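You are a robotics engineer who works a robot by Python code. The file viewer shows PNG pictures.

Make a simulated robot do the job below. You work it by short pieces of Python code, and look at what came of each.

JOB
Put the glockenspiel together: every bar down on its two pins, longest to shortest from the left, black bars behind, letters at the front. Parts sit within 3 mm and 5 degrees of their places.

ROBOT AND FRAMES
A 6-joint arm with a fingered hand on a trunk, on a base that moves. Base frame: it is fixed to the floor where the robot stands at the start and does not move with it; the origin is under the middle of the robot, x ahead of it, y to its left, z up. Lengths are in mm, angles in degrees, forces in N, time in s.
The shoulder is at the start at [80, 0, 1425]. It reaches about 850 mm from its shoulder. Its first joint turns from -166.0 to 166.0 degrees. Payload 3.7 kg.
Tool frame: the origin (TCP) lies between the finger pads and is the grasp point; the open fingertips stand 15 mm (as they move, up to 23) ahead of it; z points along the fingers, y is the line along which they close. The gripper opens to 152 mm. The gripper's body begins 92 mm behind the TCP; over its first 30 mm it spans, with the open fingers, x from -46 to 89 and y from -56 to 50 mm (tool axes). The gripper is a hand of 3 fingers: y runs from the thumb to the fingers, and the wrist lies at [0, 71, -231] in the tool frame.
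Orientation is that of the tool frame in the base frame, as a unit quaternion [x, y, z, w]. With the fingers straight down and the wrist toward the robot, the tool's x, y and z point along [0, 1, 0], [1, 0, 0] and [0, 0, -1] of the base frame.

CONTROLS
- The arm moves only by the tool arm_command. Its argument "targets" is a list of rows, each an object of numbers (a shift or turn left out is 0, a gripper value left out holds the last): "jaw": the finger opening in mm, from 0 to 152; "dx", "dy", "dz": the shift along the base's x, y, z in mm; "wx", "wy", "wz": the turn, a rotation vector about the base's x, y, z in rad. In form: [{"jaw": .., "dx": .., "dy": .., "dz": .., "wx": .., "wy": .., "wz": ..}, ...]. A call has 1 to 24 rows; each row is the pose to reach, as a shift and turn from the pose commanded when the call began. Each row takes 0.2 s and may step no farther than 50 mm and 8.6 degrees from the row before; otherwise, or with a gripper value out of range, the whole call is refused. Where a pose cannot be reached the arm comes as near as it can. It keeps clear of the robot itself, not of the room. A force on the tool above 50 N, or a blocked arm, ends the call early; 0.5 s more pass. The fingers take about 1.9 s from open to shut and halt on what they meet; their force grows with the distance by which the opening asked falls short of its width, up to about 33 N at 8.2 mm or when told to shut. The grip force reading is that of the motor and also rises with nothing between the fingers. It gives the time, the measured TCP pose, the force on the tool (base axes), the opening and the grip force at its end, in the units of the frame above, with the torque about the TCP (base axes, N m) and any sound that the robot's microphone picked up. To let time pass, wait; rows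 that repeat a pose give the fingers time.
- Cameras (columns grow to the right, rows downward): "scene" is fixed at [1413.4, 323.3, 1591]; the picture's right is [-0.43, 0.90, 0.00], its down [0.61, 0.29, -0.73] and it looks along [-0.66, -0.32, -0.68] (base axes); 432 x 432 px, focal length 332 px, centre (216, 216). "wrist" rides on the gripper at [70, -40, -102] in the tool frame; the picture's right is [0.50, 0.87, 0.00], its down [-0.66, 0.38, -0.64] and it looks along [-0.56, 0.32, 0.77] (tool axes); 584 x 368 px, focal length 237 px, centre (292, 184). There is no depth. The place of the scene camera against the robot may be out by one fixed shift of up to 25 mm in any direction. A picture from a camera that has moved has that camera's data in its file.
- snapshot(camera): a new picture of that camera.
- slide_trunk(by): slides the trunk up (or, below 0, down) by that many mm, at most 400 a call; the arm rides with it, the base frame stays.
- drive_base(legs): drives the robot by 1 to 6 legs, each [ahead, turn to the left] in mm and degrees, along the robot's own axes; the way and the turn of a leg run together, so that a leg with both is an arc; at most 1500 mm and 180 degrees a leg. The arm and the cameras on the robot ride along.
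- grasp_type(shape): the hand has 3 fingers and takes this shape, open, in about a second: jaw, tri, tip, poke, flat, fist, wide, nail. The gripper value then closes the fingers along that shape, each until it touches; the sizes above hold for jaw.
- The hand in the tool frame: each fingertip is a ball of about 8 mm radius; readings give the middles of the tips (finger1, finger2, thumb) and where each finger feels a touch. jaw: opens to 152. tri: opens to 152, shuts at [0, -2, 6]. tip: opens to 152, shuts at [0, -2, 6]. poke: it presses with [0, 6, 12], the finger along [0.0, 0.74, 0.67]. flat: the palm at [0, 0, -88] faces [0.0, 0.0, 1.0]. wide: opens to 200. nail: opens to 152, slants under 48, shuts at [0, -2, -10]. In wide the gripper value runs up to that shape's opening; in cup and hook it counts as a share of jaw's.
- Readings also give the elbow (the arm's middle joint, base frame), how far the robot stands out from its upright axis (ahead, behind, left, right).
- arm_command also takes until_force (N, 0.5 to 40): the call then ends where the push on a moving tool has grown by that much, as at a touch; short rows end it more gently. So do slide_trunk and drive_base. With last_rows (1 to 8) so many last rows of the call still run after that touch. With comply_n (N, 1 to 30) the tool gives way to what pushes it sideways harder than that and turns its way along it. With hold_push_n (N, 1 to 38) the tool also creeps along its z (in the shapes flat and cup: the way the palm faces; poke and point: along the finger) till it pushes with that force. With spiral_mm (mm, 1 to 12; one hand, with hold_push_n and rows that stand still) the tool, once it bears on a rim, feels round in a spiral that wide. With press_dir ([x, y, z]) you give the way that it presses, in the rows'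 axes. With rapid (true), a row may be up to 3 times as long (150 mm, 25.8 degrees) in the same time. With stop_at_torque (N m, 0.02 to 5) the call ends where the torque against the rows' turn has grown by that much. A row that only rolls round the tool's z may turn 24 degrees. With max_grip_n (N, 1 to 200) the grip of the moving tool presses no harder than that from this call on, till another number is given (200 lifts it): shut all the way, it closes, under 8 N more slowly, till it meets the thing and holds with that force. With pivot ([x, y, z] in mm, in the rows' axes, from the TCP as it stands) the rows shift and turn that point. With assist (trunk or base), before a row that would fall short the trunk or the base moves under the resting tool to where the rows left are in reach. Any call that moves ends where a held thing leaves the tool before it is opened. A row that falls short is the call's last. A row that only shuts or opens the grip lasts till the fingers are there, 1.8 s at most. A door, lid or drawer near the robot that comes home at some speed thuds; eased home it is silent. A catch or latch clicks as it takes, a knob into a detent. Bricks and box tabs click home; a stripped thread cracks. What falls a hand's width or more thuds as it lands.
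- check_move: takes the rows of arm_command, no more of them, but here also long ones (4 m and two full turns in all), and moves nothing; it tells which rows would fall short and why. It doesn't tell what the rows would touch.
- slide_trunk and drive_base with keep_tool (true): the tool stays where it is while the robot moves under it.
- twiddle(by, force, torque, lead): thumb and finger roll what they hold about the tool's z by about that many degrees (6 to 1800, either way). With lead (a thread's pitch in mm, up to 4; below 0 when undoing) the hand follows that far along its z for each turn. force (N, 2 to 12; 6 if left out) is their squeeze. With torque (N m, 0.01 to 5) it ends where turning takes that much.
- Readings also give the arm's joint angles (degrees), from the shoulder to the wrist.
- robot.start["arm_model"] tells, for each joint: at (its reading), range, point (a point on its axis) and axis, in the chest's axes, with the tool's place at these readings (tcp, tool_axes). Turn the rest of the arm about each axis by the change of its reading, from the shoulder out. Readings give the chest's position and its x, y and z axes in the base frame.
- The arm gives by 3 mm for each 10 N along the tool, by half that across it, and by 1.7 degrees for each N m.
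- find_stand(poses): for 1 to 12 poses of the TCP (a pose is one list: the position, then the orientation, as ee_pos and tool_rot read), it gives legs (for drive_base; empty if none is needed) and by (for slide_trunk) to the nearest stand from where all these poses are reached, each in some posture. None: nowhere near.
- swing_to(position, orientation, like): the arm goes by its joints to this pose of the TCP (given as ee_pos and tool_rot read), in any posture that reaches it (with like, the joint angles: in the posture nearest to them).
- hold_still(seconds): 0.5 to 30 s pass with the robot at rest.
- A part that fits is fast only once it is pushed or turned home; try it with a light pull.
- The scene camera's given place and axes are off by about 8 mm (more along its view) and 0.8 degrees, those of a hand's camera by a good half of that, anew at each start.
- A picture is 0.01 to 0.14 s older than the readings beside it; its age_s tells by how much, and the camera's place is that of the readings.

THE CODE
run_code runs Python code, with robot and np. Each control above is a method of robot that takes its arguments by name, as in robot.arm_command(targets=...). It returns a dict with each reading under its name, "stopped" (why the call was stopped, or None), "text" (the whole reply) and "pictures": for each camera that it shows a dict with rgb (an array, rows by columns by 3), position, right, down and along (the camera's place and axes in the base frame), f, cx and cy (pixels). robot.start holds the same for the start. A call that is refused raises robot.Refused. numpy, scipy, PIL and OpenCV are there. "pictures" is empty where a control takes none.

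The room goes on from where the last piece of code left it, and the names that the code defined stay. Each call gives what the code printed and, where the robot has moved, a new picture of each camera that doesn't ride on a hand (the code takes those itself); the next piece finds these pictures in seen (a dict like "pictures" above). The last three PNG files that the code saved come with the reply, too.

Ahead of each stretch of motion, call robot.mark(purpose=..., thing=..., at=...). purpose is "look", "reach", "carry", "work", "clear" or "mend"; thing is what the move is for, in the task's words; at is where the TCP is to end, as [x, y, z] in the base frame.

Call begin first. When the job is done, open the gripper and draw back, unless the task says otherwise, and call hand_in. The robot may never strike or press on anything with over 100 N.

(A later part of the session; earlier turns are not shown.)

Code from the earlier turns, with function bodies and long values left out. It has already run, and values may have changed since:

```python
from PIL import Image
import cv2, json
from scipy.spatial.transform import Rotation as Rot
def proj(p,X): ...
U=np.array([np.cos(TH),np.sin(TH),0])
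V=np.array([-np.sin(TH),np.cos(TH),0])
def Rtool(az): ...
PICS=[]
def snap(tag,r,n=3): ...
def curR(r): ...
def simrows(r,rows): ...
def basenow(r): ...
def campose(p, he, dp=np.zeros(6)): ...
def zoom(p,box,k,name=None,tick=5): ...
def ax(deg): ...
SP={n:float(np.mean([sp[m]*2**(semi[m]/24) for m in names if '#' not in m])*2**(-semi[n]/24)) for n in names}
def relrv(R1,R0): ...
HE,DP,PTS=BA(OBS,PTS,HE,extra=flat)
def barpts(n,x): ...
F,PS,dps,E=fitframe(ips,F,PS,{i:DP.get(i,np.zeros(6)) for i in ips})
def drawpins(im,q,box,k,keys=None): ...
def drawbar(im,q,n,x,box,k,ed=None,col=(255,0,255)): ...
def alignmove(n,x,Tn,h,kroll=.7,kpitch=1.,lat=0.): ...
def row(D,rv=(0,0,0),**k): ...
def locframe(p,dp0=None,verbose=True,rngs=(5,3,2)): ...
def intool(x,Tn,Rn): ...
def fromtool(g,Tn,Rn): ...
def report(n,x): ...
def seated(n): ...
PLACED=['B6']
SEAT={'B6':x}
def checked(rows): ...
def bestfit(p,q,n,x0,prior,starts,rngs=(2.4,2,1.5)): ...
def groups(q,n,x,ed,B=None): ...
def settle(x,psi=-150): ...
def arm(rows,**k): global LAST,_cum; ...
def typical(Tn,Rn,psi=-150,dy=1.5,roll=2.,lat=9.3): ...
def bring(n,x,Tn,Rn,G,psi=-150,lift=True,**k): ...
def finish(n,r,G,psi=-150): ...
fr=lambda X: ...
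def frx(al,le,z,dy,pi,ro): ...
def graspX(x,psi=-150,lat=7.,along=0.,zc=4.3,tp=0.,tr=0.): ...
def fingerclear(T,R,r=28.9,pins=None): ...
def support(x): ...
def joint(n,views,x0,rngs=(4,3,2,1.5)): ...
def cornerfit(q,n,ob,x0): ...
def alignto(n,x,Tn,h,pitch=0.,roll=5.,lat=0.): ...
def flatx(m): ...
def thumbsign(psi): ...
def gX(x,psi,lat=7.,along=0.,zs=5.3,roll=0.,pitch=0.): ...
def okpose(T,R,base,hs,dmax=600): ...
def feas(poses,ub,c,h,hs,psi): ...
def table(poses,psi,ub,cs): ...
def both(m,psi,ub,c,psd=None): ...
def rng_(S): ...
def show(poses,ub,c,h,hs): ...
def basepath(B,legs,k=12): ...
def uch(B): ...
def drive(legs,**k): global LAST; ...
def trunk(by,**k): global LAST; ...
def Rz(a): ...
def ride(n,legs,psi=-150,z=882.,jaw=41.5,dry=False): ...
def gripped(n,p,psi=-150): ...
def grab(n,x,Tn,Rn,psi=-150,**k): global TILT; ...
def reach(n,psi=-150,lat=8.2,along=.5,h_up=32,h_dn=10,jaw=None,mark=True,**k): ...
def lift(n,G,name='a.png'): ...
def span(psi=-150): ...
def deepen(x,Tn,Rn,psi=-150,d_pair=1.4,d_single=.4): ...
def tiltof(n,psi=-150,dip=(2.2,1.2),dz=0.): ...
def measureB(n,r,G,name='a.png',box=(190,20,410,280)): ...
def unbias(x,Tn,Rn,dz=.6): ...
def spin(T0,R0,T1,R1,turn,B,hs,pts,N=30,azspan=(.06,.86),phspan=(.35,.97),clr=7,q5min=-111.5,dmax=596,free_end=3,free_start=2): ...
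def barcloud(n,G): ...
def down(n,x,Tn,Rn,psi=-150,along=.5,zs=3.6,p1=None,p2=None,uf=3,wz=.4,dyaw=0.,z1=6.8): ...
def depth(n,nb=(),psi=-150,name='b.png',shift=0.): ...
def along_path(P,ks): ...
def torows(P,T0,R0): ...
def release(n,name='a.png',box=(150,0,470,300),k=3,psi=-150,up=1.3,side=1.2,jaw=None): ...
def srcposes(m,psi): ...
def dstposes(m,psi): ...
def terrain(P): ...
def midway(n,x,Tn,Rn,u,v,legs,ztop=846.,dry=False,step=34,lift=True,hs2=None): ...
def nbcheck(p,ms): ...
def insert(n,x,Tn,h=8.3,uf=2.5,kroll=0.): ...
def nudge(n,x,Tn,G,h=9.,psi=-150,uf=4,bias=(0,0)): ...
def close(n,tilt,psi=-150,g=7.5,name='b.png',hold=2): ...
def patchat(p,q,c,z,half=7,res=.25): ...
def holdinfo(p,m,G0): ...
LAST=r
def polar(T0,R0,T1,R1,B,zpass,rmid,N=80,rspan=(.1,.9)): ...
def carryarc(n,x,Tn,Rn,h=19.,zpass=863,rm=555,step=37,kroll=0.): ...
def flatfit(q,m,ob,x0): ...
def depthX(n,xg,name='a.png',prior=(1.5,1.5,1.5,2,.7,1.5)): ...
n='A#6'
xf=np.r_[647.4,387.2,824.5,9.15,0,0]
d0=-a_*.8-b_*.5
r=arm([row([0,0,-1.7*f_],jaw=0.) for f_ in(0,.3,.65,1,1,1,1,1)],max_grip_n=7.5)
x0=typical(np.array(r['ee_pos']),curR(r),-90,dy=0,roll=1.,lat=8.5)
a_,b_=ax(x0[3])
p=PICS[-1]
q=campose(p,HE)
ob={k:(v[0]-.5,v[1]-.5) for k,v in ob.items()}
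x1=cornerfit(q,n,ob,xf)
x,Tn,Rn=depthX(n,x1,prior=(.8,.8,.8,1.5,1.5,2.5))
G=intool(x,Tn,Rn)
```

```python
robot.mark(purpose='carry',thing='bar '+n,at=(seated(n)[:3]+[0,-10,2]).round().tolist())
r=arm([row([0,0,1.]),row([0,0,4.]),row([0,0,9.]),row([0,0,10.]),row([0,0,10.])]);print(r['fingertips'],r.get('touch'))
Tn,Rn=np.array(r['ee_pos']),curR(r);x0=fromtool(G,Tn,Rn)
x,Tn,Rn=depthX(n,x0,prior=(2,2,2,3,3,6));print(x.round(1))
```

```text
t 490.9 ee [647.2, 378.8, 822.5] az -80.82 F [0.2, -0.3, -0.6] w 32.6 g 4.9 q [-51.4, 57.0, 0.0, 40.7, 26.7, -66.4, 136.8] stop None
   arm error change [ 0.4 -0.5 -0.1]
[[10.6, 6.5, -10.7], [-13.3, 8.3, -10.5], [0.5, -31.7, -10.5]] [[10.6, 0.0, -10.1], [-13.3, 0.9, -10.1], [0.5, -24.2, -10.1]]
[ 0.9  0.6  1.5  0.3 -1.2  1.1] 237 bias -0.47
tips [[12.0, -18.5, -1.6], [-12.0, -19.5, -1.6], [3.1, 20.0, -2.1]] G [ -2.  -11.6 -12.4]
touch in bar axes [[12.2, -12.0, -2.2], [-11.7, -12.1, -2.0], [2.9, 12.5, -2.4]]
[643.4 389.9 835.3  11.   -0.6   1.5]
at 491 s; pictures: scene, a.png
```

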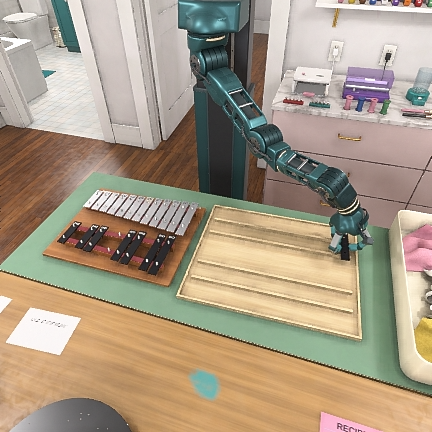

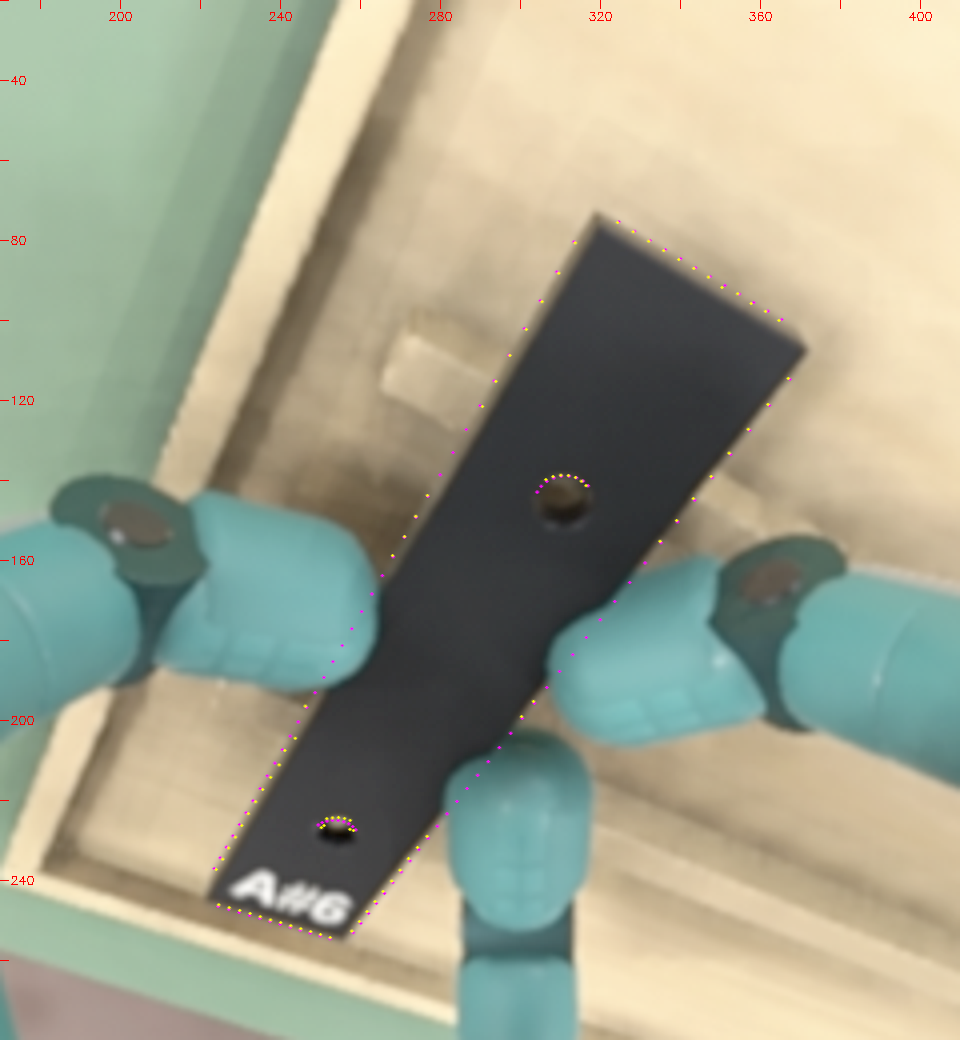

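```python
x=unbias(x,Tn,Rn,.6);x[4:]=[-.2,1.];G=intool(x,Tn,Rn)
rows=carryarc(n,x,Tn,Rn,h=20.,zpass=860,rm=568,step=36,kroll=1.)
print([(round((Tn+[w['dx'],w['dy'],w['dz']])@U),round((Tn+[w['dx'],w['dy'],w['dz']])@V),round(Tn[2]+w['dz'])) for w in rows])
D,rv=alignmove(n,x,Tn,9.3,kroll=1.);print(show([(Tn+D,Rot.from_rotvec(rv).as_matrix()@Rn)],*uch(basenow(LAST)[0]),basenow(LAST)[1]))
```

```text
23 d max 597 q5 min -109.4 z [839, 859, 860, 860, 860, 860, 860, 860, 860, 860, 860, 860, 860, 860, 860, 860, 860, 860, 860, 860, 860, 857, 851] [-1.  0. -3.]
[(700, 272, 839), (717, 256, 859), (743, 231, 860), (766, 205, 860), (789, 177, 860), (809, 148, 860), (828, 118, 860), (846, 87, 860), (861, 54, 860), (874, 21, 860), (886, -12, 860), (896, -47, 860), (903, -82, 860), (909, -117, 860), (912, -152, 860), (914, -188, 860), (913, -224, 860), (910, -259, 860), (906, -295, 860), (899, -330, 860), (890, -364, 860), (881, -395, 857), (879, -401, 851)]
d599 q5 -107 q6 77.3 elb(632,1083)
at 491 s; pictures: scene
```

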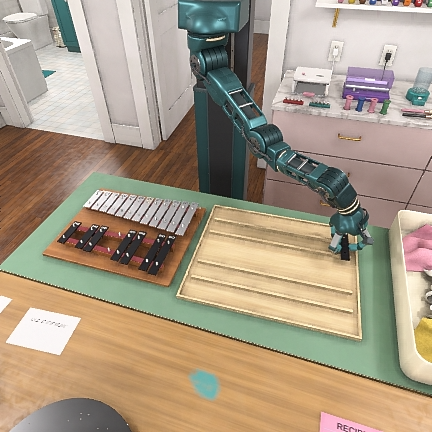

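```python
rows2=[{k:v*.35 for k,v in rows[0].items()}]+rows
r=arm(checked(rows2));print(r['fingertips'],r.get('touch'),basenow(r))
if not r['stopped']: x,Tn,Rn,x2=measureB(n,r,G)
```

```text
t 496.2 ee [930.7, -258.7, 850.5] az -83.69 F [-0.1, -0.2, 0.2] w 32.3 g 5.6 q [22.6, 62.5, 0.0, 35.0, 39.3, -108.8, 79.1] stop None
   arm error change [ 0.1  0.5 -0.2]
[[10.6, 6.5, -10.7], [-13.3, 8.3, -10.5], [0.5, -31.7, -10.5]] [[10.8, -0.7, -10.3], [-14.2, 0.6, -8.6], [0.1, -25.0, -10.3]] ((293.6, -198.0, np.float64(8.557112533066444)), 1208.8)
pins 0 4 dp [-0.52 -0.11  0.81] [-0.02  0.02 -0.07] med 0.16
yaw err 0.1 pitch 0.0 roll -0.0 | pin minus hole (along,left,height): [[0.01, -1.02, 20.1], [0.01, -1.13, 20.1]]
  edge fit shift [ 0.7  0.5  1.   0.1 -1.7  3.8] score 211 bias -0.38 yaw err 0.21 pitch -1.7 roll 3.8 | pin minus hole (along,left,height): [[-0.91, -1.66, 20.1], [-0.88, -1.9, 22.1]]
at 496 s; pictures: scene, a.png
```

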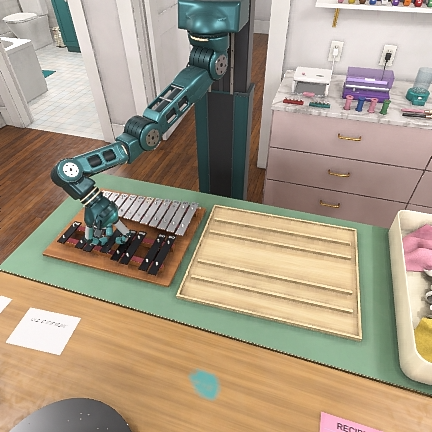

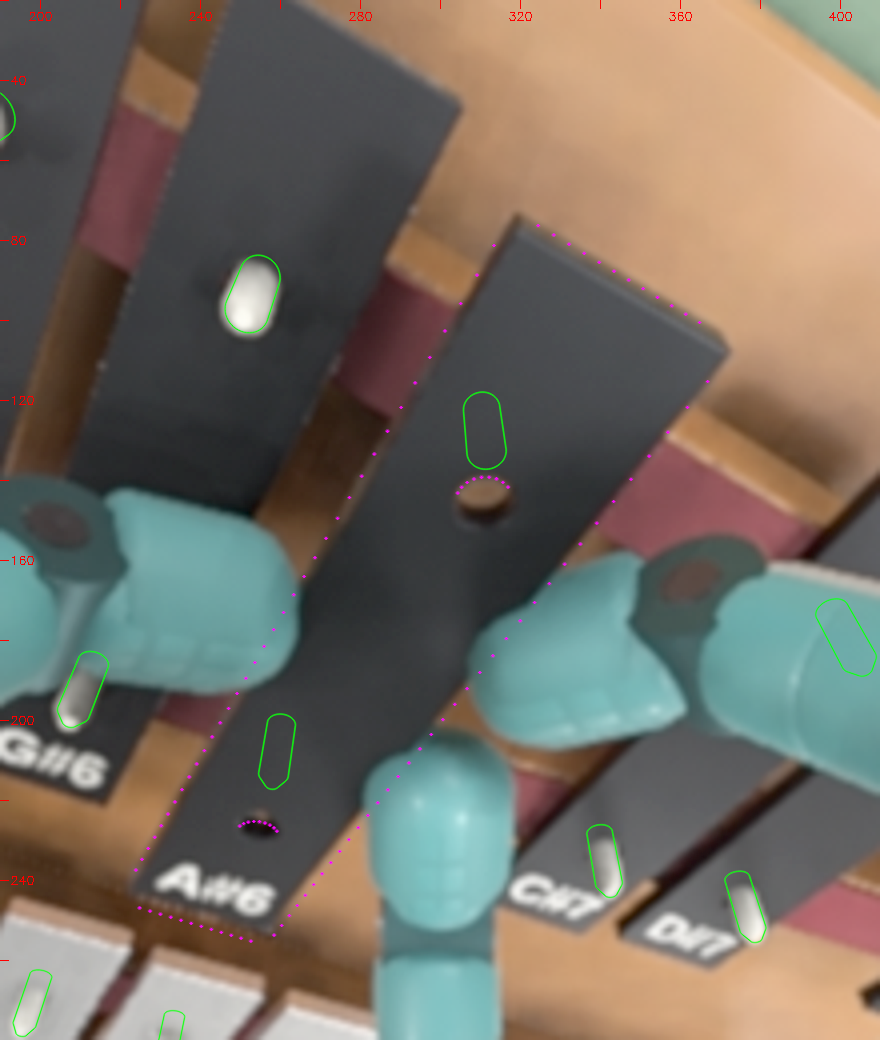

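```python
p=PICS[-1];dp=p['dp'];q=campose(p,HE,dp)
ob={'fl':(320.25,75.75),'fr':(372.25,108),'h1':(311,145.25),'h0':(254.5,225.75),'nl':(222.75,242.25),'nr':(257,252.25)};ob={k:(v[0]-.5,v[1]-.5) for k,v in ob.items()}
x1=cornerfit(q,n,ob,x);report(n,x1)
sc,x3,ed,sd=bestfit(p,q,n,x1,(.8,.8,.8,1.5,1.5,2.5),[(0,0,0,0)],(1.8,1.5,1.2));print(round(sc),sd.round(2),groups(q,n,x3,ed));report(n,x3)
box=(130,0,470,340);im=drawpins(drawbar(zoom(p,box,3,None,20),q,n,x3,box,3,ed),q,box,3);a=np.array(im).astype(float);Image.fromarray((255*(a/255)**.7).astype(np.uint8)).save('a.png')
```

```text
corner fit [-0.1  0.1 -2.  -0.2 -1.3  0.6] 0.7
yaw err -0.08 pitch -1.2 roll 0.5 | pin minus hole (along,left,height): [[-0.01, -1.29, 17.4], [0.01, -1.2, 18.8]]
201 [ 0.12  0.14  0.34  0.11  0.21  0.76 -0.3   0.33] {'s+': -0.38, 'e+': -0.21, 'h+': -0.22, 's-': -0.34, 'e-': -0.38, 'h-': 0.65}
yaw err 0.38 pitch -2.1 roll 3.1 | pin minus hole (along,left,height): [[-0.87, -1.32, 19.2], [-0.82, -1.75, 21.7]]
at 496 s; pictures: a.png
```

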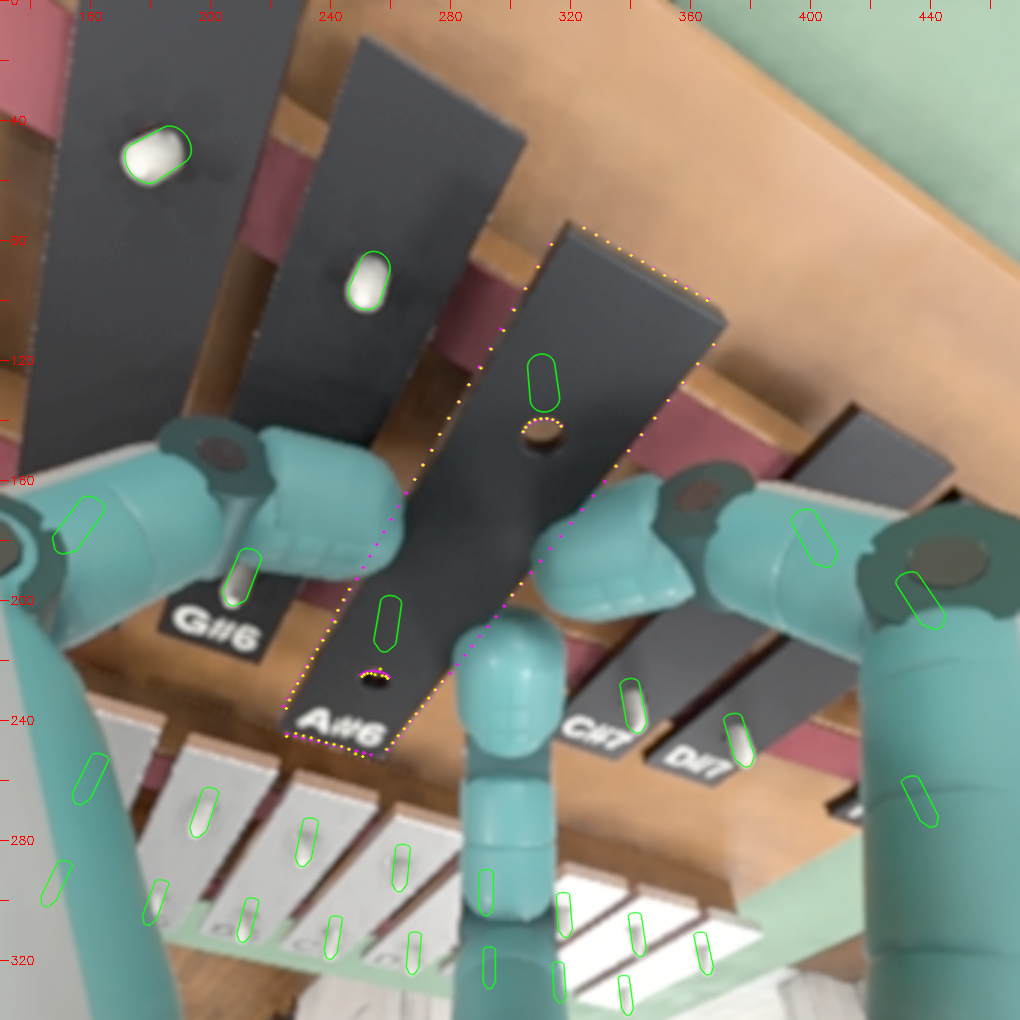

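```python
x=.6*x1+.4*x3;G=intool(x,Tn,Rn);report(n,x)
r=insert(n,x,Tn,h=9.0,uf=3.2);print(basenow(r))
x,Tn,Rn,x2=measureB(n,r,G)
```

```text
yaw err 0.1 pitch -1.6 roll 1.6 | pin minus hole (along,left,height): [[-0.35, -1.3, 18.1], [-0.32, -1.42, 19.9]]
insert [ -0.3  -1.4 -10.1] [-0.2  1.6 -0.1]
t 497.9 ee [929.4, -259.7, 841.0] az -84.04 F [0.3, 0.2, -0.2] w 32.5 g 5.2 q [22.5, 65.6, 0.0, 26.0, 37.7, -105.1, 76.4] stop None
   arm error change [-1.   0.4  0.6]
[[11.0, -0.1, -9.6], [-13.6, 1.1, -8.6], [-0.2, -24.9, -10.7]]
((293.6, -198.2, np.float64(8.557112533066444)), 1208.8)
pins 0 4 dp [-1.13 -0.    0.06] [-0.01  0.01  0.01] med 0.16
yaw err -0.17 pitch 0.0 roll 1.5 | pin minus hole (along,left,height): [[0.73, 0.45, 8.7], [0.73, 0.65, 8.6]]
  edge fit shift [ 0.2 -0.4  1.2  0.4 -1.2  6.5] score 179 bias 0.3 yaw err 0.25 pitch -1.2 roll 8.0 | pin minus hole (along,left,height): [[0.48, 0.62, 9.2], [0.49, 0.33, 10.6]]
at 498 s; pictures: scene, a.png
```

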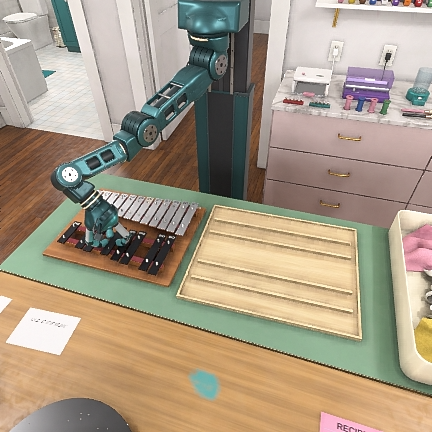

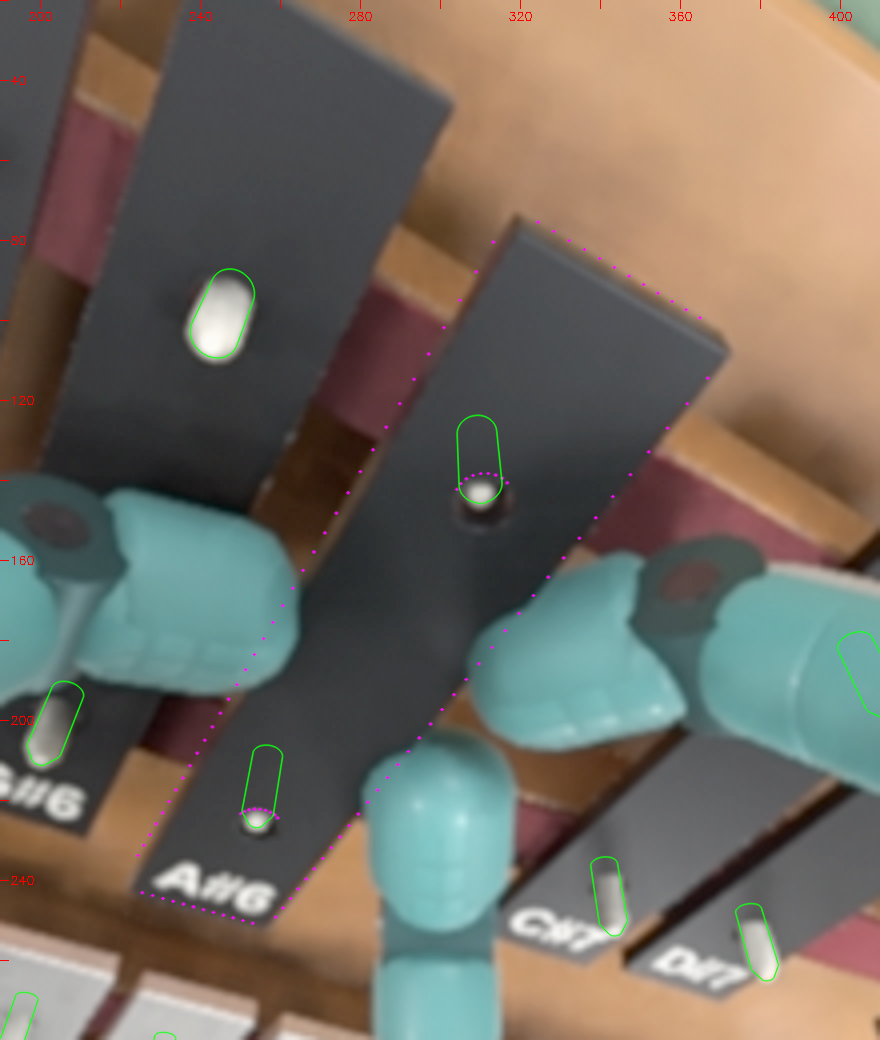

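```python
xs=release(n,psi=-90,up=.4,side=1.5,jaw=47.,box=(130,0,470,340))
```

```text
t 500.0 ee [931.6, -260.9, 844.4] az -84.15 F [0.1, -3.5, 4.6] w 48.1 g 0.1 q [22.6, 65.9, 0.0, 25.8, 38.0, -105.2, 76.4] stop None
   arm error change [ 2.4 -2.7  3. ]
47.0 [[27.5, 15.8, -10.6], [-26.8, 15.1, -9.9], [-0.3, -36.9, -5.2]] [None, None, [4.8, -33.3, 1.8]]
pins 1 4 dp [-1.68  0.11 -0.17] [0.   0.01 0.04] med 0.15
SEATED? A#6 score 268 yaw err 0.18 pitch -0.0 roll 0.9 | pin minus hole (along,left,height): [[0.02, -0.46, 0.1], [0.02, -0.67, 0.2]]
at 500 s; pictures: scene, a.png
```

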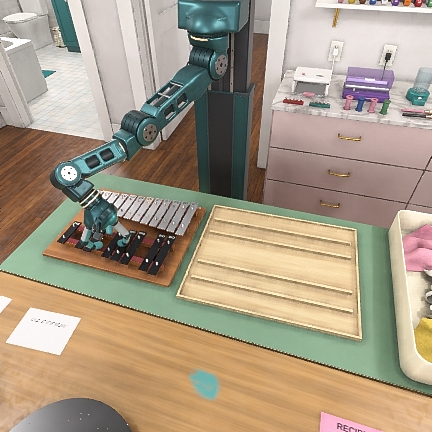

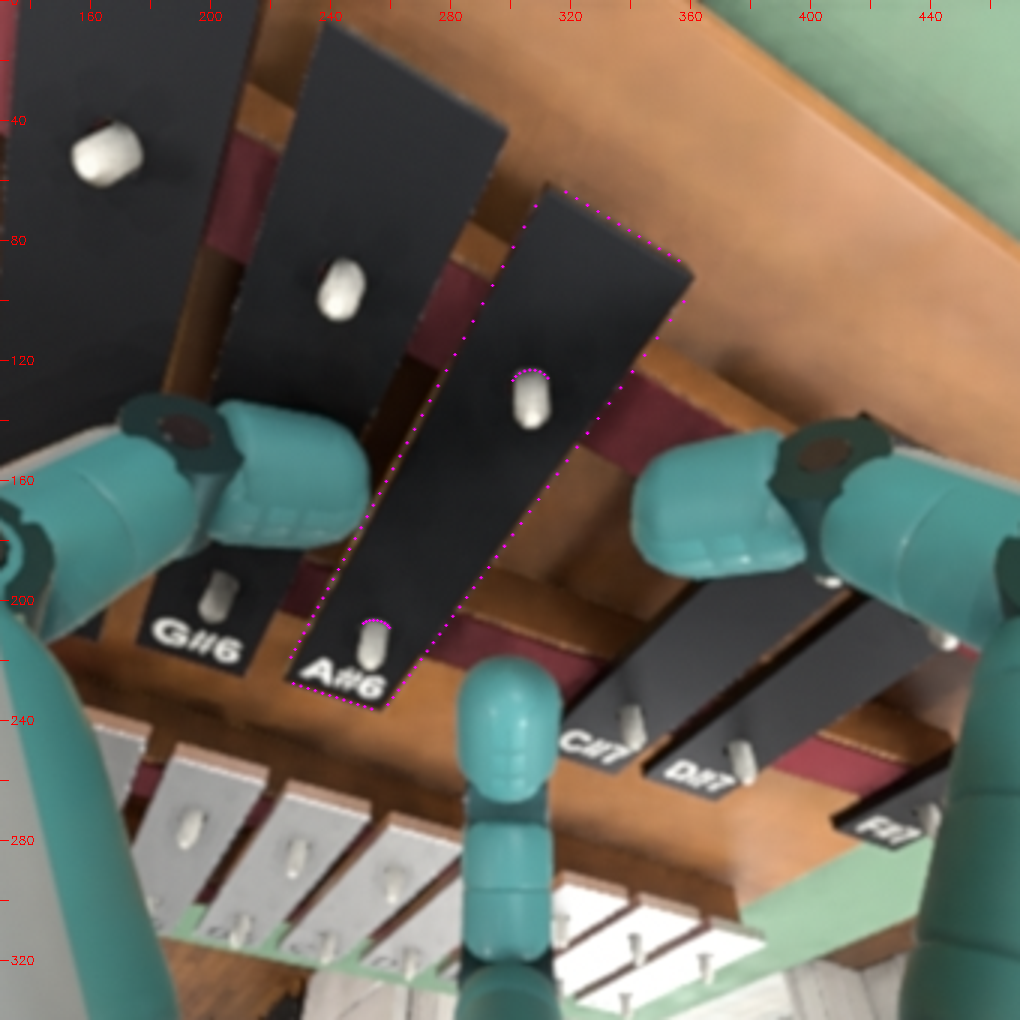

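```python
B,hs=basenow(LAST);Tn,Rn=np.array(LAST['ee_pos']),curR(LAST)
T=U*865+V*-400;T[2]=975;R=Rtool(F[2]-150);D=T-Tn;rv=relrv(R,Rn);print(D.round(1),np.degrees(rv).round(1))
zs_=[6,16,30,46,62,78,94,108,120,128,D[2]];fr_=[0,0,.03,.14,.27,.4,.53,.66,.79,.91,1];jw=[47,47,47,55,70,85,100,115,130,140,145]
rows=[row([D[0]*f_,D[1]*f_,z_],rv*f_,jaw=float(j_)) for z_,f_,j_ in zip(zs_,fr_,jw)]
print([(k[0],k[1][5],k[1][6]) for k in simrows(LAST,rows)]);print(robot.check_move(targets=rows)['text'])
```

```text
[-14.7   1.1 130.6] [ -0.5  -1.5 -57.8]
[(603, -106, 77), (601, -108, 79), (596, -110, 83), (584, -112, 93), (570, -112, 103), (557, -111, 112), (543, -110, 120), (531, -109, 128), (519, -108, 135), (509, -107, 142), (502, -107, 146)]
every row is in reach
fingertips at the last pose, as now bent (base frame): [[919.0, -289.0, 981.0], [886.0, -245.0, 981.0], [944.0, -235.0, 977.0]]
at 500 s; pictures: scene
```

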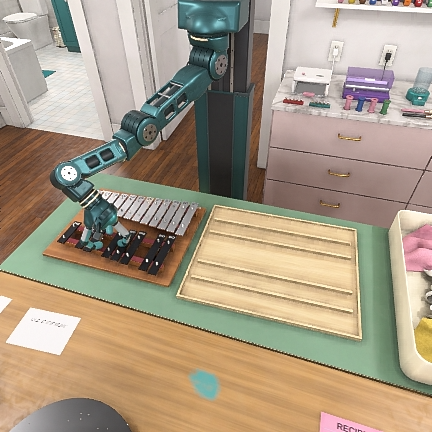

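```python
robot.mark(purpose='clear',thing='glockenspiel',at=T.round().tolist())
r=arm(checked(rows),max_grip_n=200);print(r['fingertips'],r.get('touch'))
p=snap('final',r,8);q=campose(p,HE)
Image.fromarray(np.array(zoom(p,(0,0,584,368),2,None,40))).save('a.png')
ss=[robot.snapshot(camera='scene')['pictures']['scene'] for i in range(8)];s_=dict(ss[-1]);s_['rgb']=np.mean([k['rgb'].astype(float) for k in ss],0).round().astype(np.uint8)
Image.fromarray(np.array(zoom(s_,(30,175,220,300),6,None,20))).save('b.png')
```

```text
t 502.6 ee [913.9, -257.0, 970.4] az -141.95 F [0.7, 0.3, -0.3] w 129.0 g 0.1 q [21.8, 53.6, 0.0, 83.4, 31.7, -106.9, 146.5] stop None
   arm error change [-3.   2.8 -4.6]
[[64.5, 36.6, 7.3], [-64.4, 36.7, 6.4], [0.3, -79.9, 6.1]] None
at 503 s; pictures: scene, a.png, b.png
```

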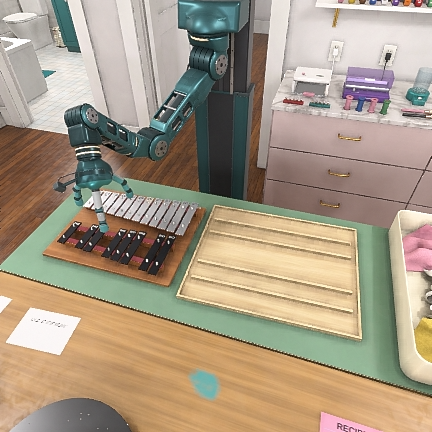

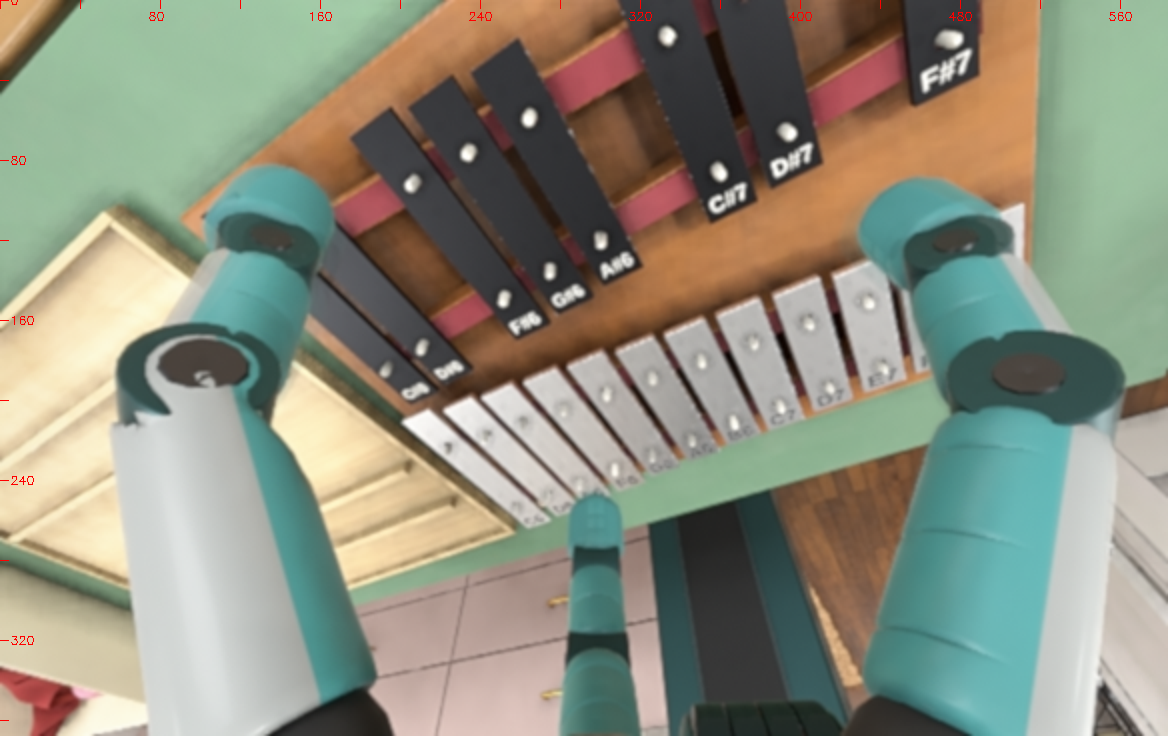

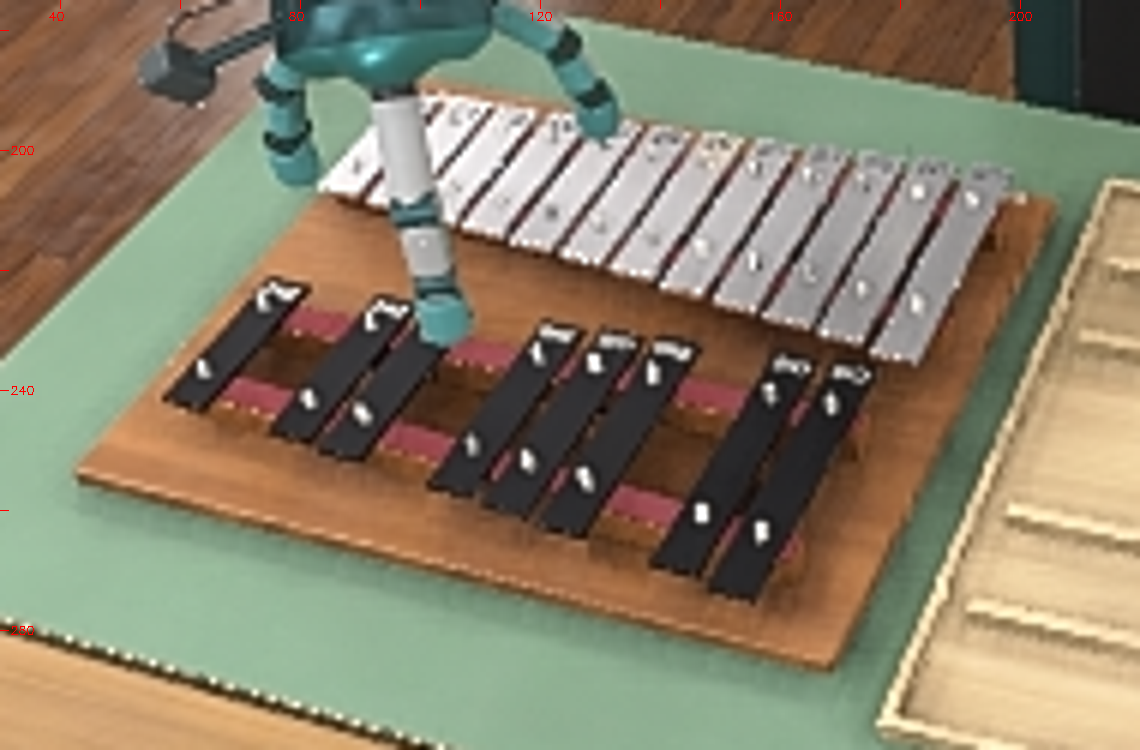

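```python
dp=locframe(p,rngs=(5,3,2));q=campose(p,HE,dp)
box=(140,0,530,280);im=np.array(zoom(p,box,3,None,40))
for m in PLACED:
    P_=barpts(m,seated(m));uv=np.array([proj(q,P_[k]) for k in('fl','fr','nr','nl')])
    cv2.polylines(im,[(((uv-box[:2])*3-.5)*16).astype(np.int32)],True,(0,255,0),1,cv2.LINE_AA,4)
Image.fromarray(im).save('a.png')
for m in sorted(PLACED,key=lambda m:('#' in m,-SP[m])):
    if m in SEAT: print(m,end=' ');report(m,SEAT[m])
    else: print(m,'-')
s0=robot.start['pictures']['scene']['rgb'];Image.fromarray(np.hstack([s0,s_['rgb']])).resize((1296,648),Image.LANCZOS).save('b.png');print(len(set(PLACED)))
```

```text
pins 0 10 dp [-0.17  1.01  1.12] [ 0.01  0.02 -0.04] med 0.13
C6 yaw err 0.49 pitch 0.2 roll -0.7 | pin minus hole (along,left,height): [[-0.13, 0.07, -0.5], [-0.12, -0.68, -0.8]]
D6 yaw err 0.07 pitch -0.0 roll 0.7 | pin minus hole (along,left,height): [[1.87, -0.11, 0.7], [1.87, -0.2, 0.7]]
E6 yaw err 0.36 pitch 0.1 roll -0.7 | pin minus hole (along,left,height): [[-0.14, -0.27, -0.4], [-0.14, -0.76, -0.5]]
F6 yaw err 0.08 pitch 0.1 roll -1.4 | pin minus hole (along,left,height): [[0.46, -0.16, -0.1], [0.46, -0.26, -0.2]]
G6 yaw err -0.03 pitch 0.2 roll -0.0 | pin minus hole (along,left,height): [[-0.47, -0.27, -0.3], [-0.47, -0.23, -0.5]]
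A6 yaw err 0.06 pitch 0.3 roll 1.0 | pin minus hole (along,left,height): [[0.61, 0.21, -0.2], [0.62, 0.14, -0.6]]
B6 yaw err 0.29 pitch 0.3 roll 0.1 | pin minus hole (along,left,height): [[0.33, 0.14, -0.3], [0.34, -0.18, -0.7]]
C7 yaw err -0.34 pitch -0.1 roll -1.5 | pin minus hole (along,left,height): [[0.81, -0.58, -0.9], [0.81, -0.21, -0.7]]
D7 yaw err -0.05 pitch 0.4 roll 1.3 | pin minus hole (along,left,height): [[0.46, -0.01, -0.4], [0.46, 0.04, -0.8]]
E7 yaw err 0.51 pitch 0.3 roll 1.0 | pin minus hole (along,left,height): [[1.12, 0.65, -0.7], [1.12, 0.16, -1.0]]
F7 yaw err 0.43 pitch 0.1 roll 0.3 | pin minus hole (along,left,height): [[1.01, -0.34, -1.6], [1.02, -0.74, -1.7]]
G7 yaw err 0.42 pitch -0.2 roll 0.6 | pin minus hole (along,left,height): [[0.93, 0.48, -1.1], [0.93, 0.11, -0.9]]
C#6 yaw err 0.39 pitch 0.1 roll -2.4 | pin minus hole (along,left,height): [[-0.94, 0.71, 0.8], [-0.94, 0.14, 0.7]]
D#6 yaw err -0.1 pitch 0.0 roll -0.7 | pin minus hole (along,left,height): [[0.48, 0.22, 0.4], [0.48, 0.36, 0.4]]
F#6 yaw err -0.09 pitch -0.3 roll -1.1 | pin minus hole (along,left,height): [[-0.18, -0.41, 0.7], [-0.18, -0.29, 1.2]]
G#6 yaw err -0.11 pitch -0.0 roll -0.3 | pin minus hole (along,left,height): [[0.46, -0.42, 0.2], [0.46, -0.29, 0.3]]
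A#6 yaw err 0.18 pitch -0.0 roll 0.9 | pin minus hole (along,left,height): [[0.02, -0.46, 0.1], [0.02, -0.67, 0.2]]
C#7 yaw err -0.18 pitch -0.0 roll -1.2 | pin minus hole (along,left,height): [[-0.14, 0.32, 0.4], [-0.14, 0.51, 0.5]]
D#7 yaw err -0.05 pitch -0.1 roll -0.9 | pin minus hole (along,left,height): [[0.51, -0.26, 0.4], [0.51, -0.21, 0.5]]
F#7 yaw err -0.22 pitch 0.8 roll -2.9 | pin minus hole (along,left,height): [[0.48, -0.05, 0.2], [0.48, 0.14, -0.5]]
20
at 503 s; pictures: a.png, b.png
```

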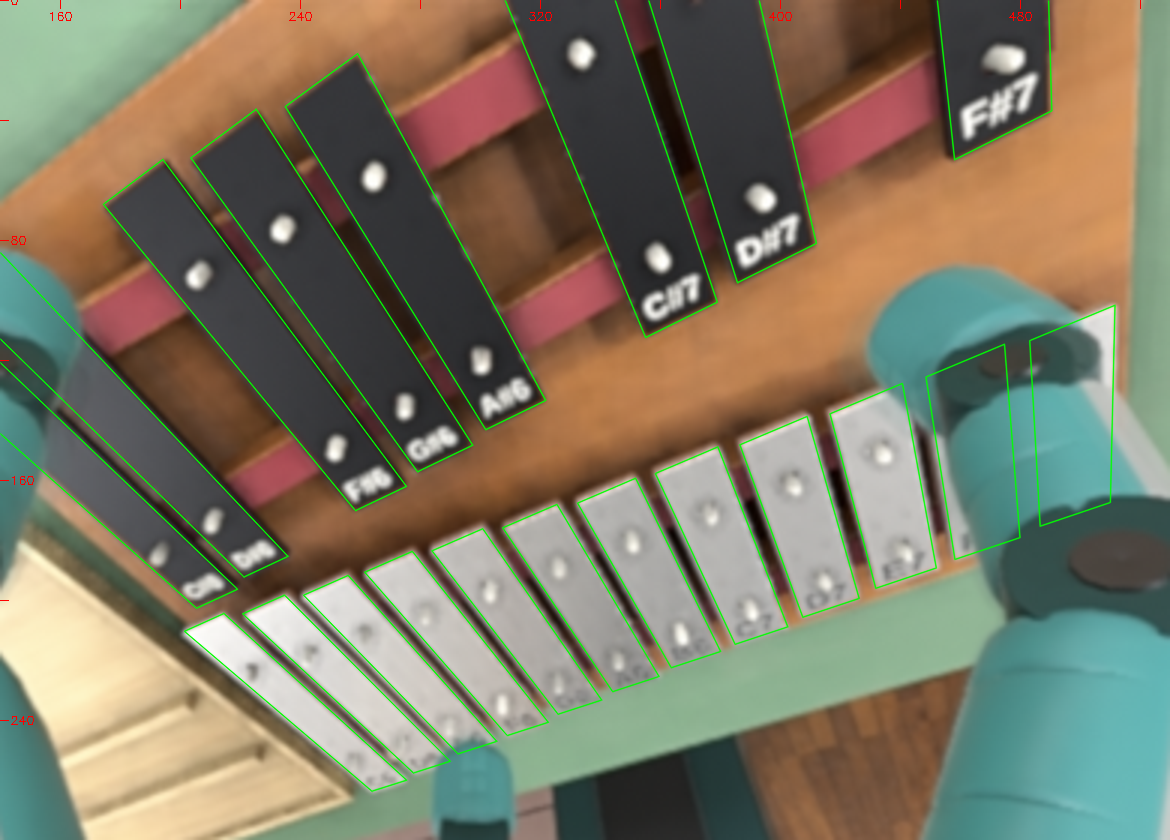

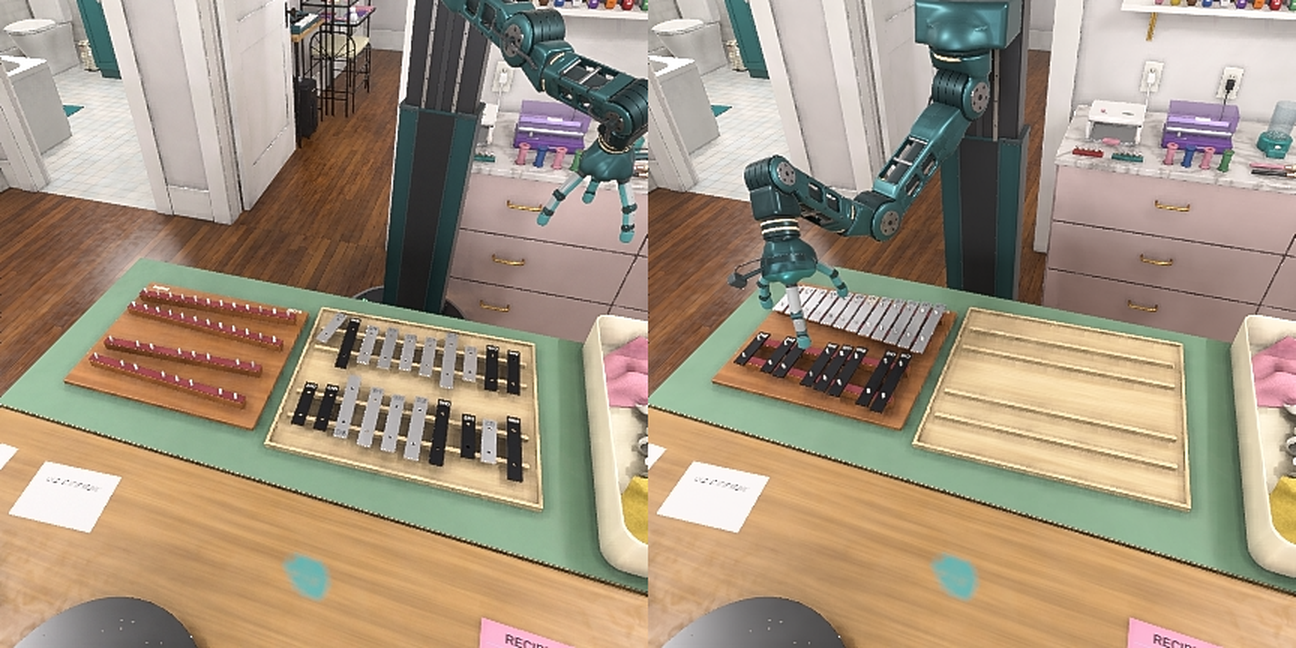

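Request:
hand_in()

```text
Handed in.
```

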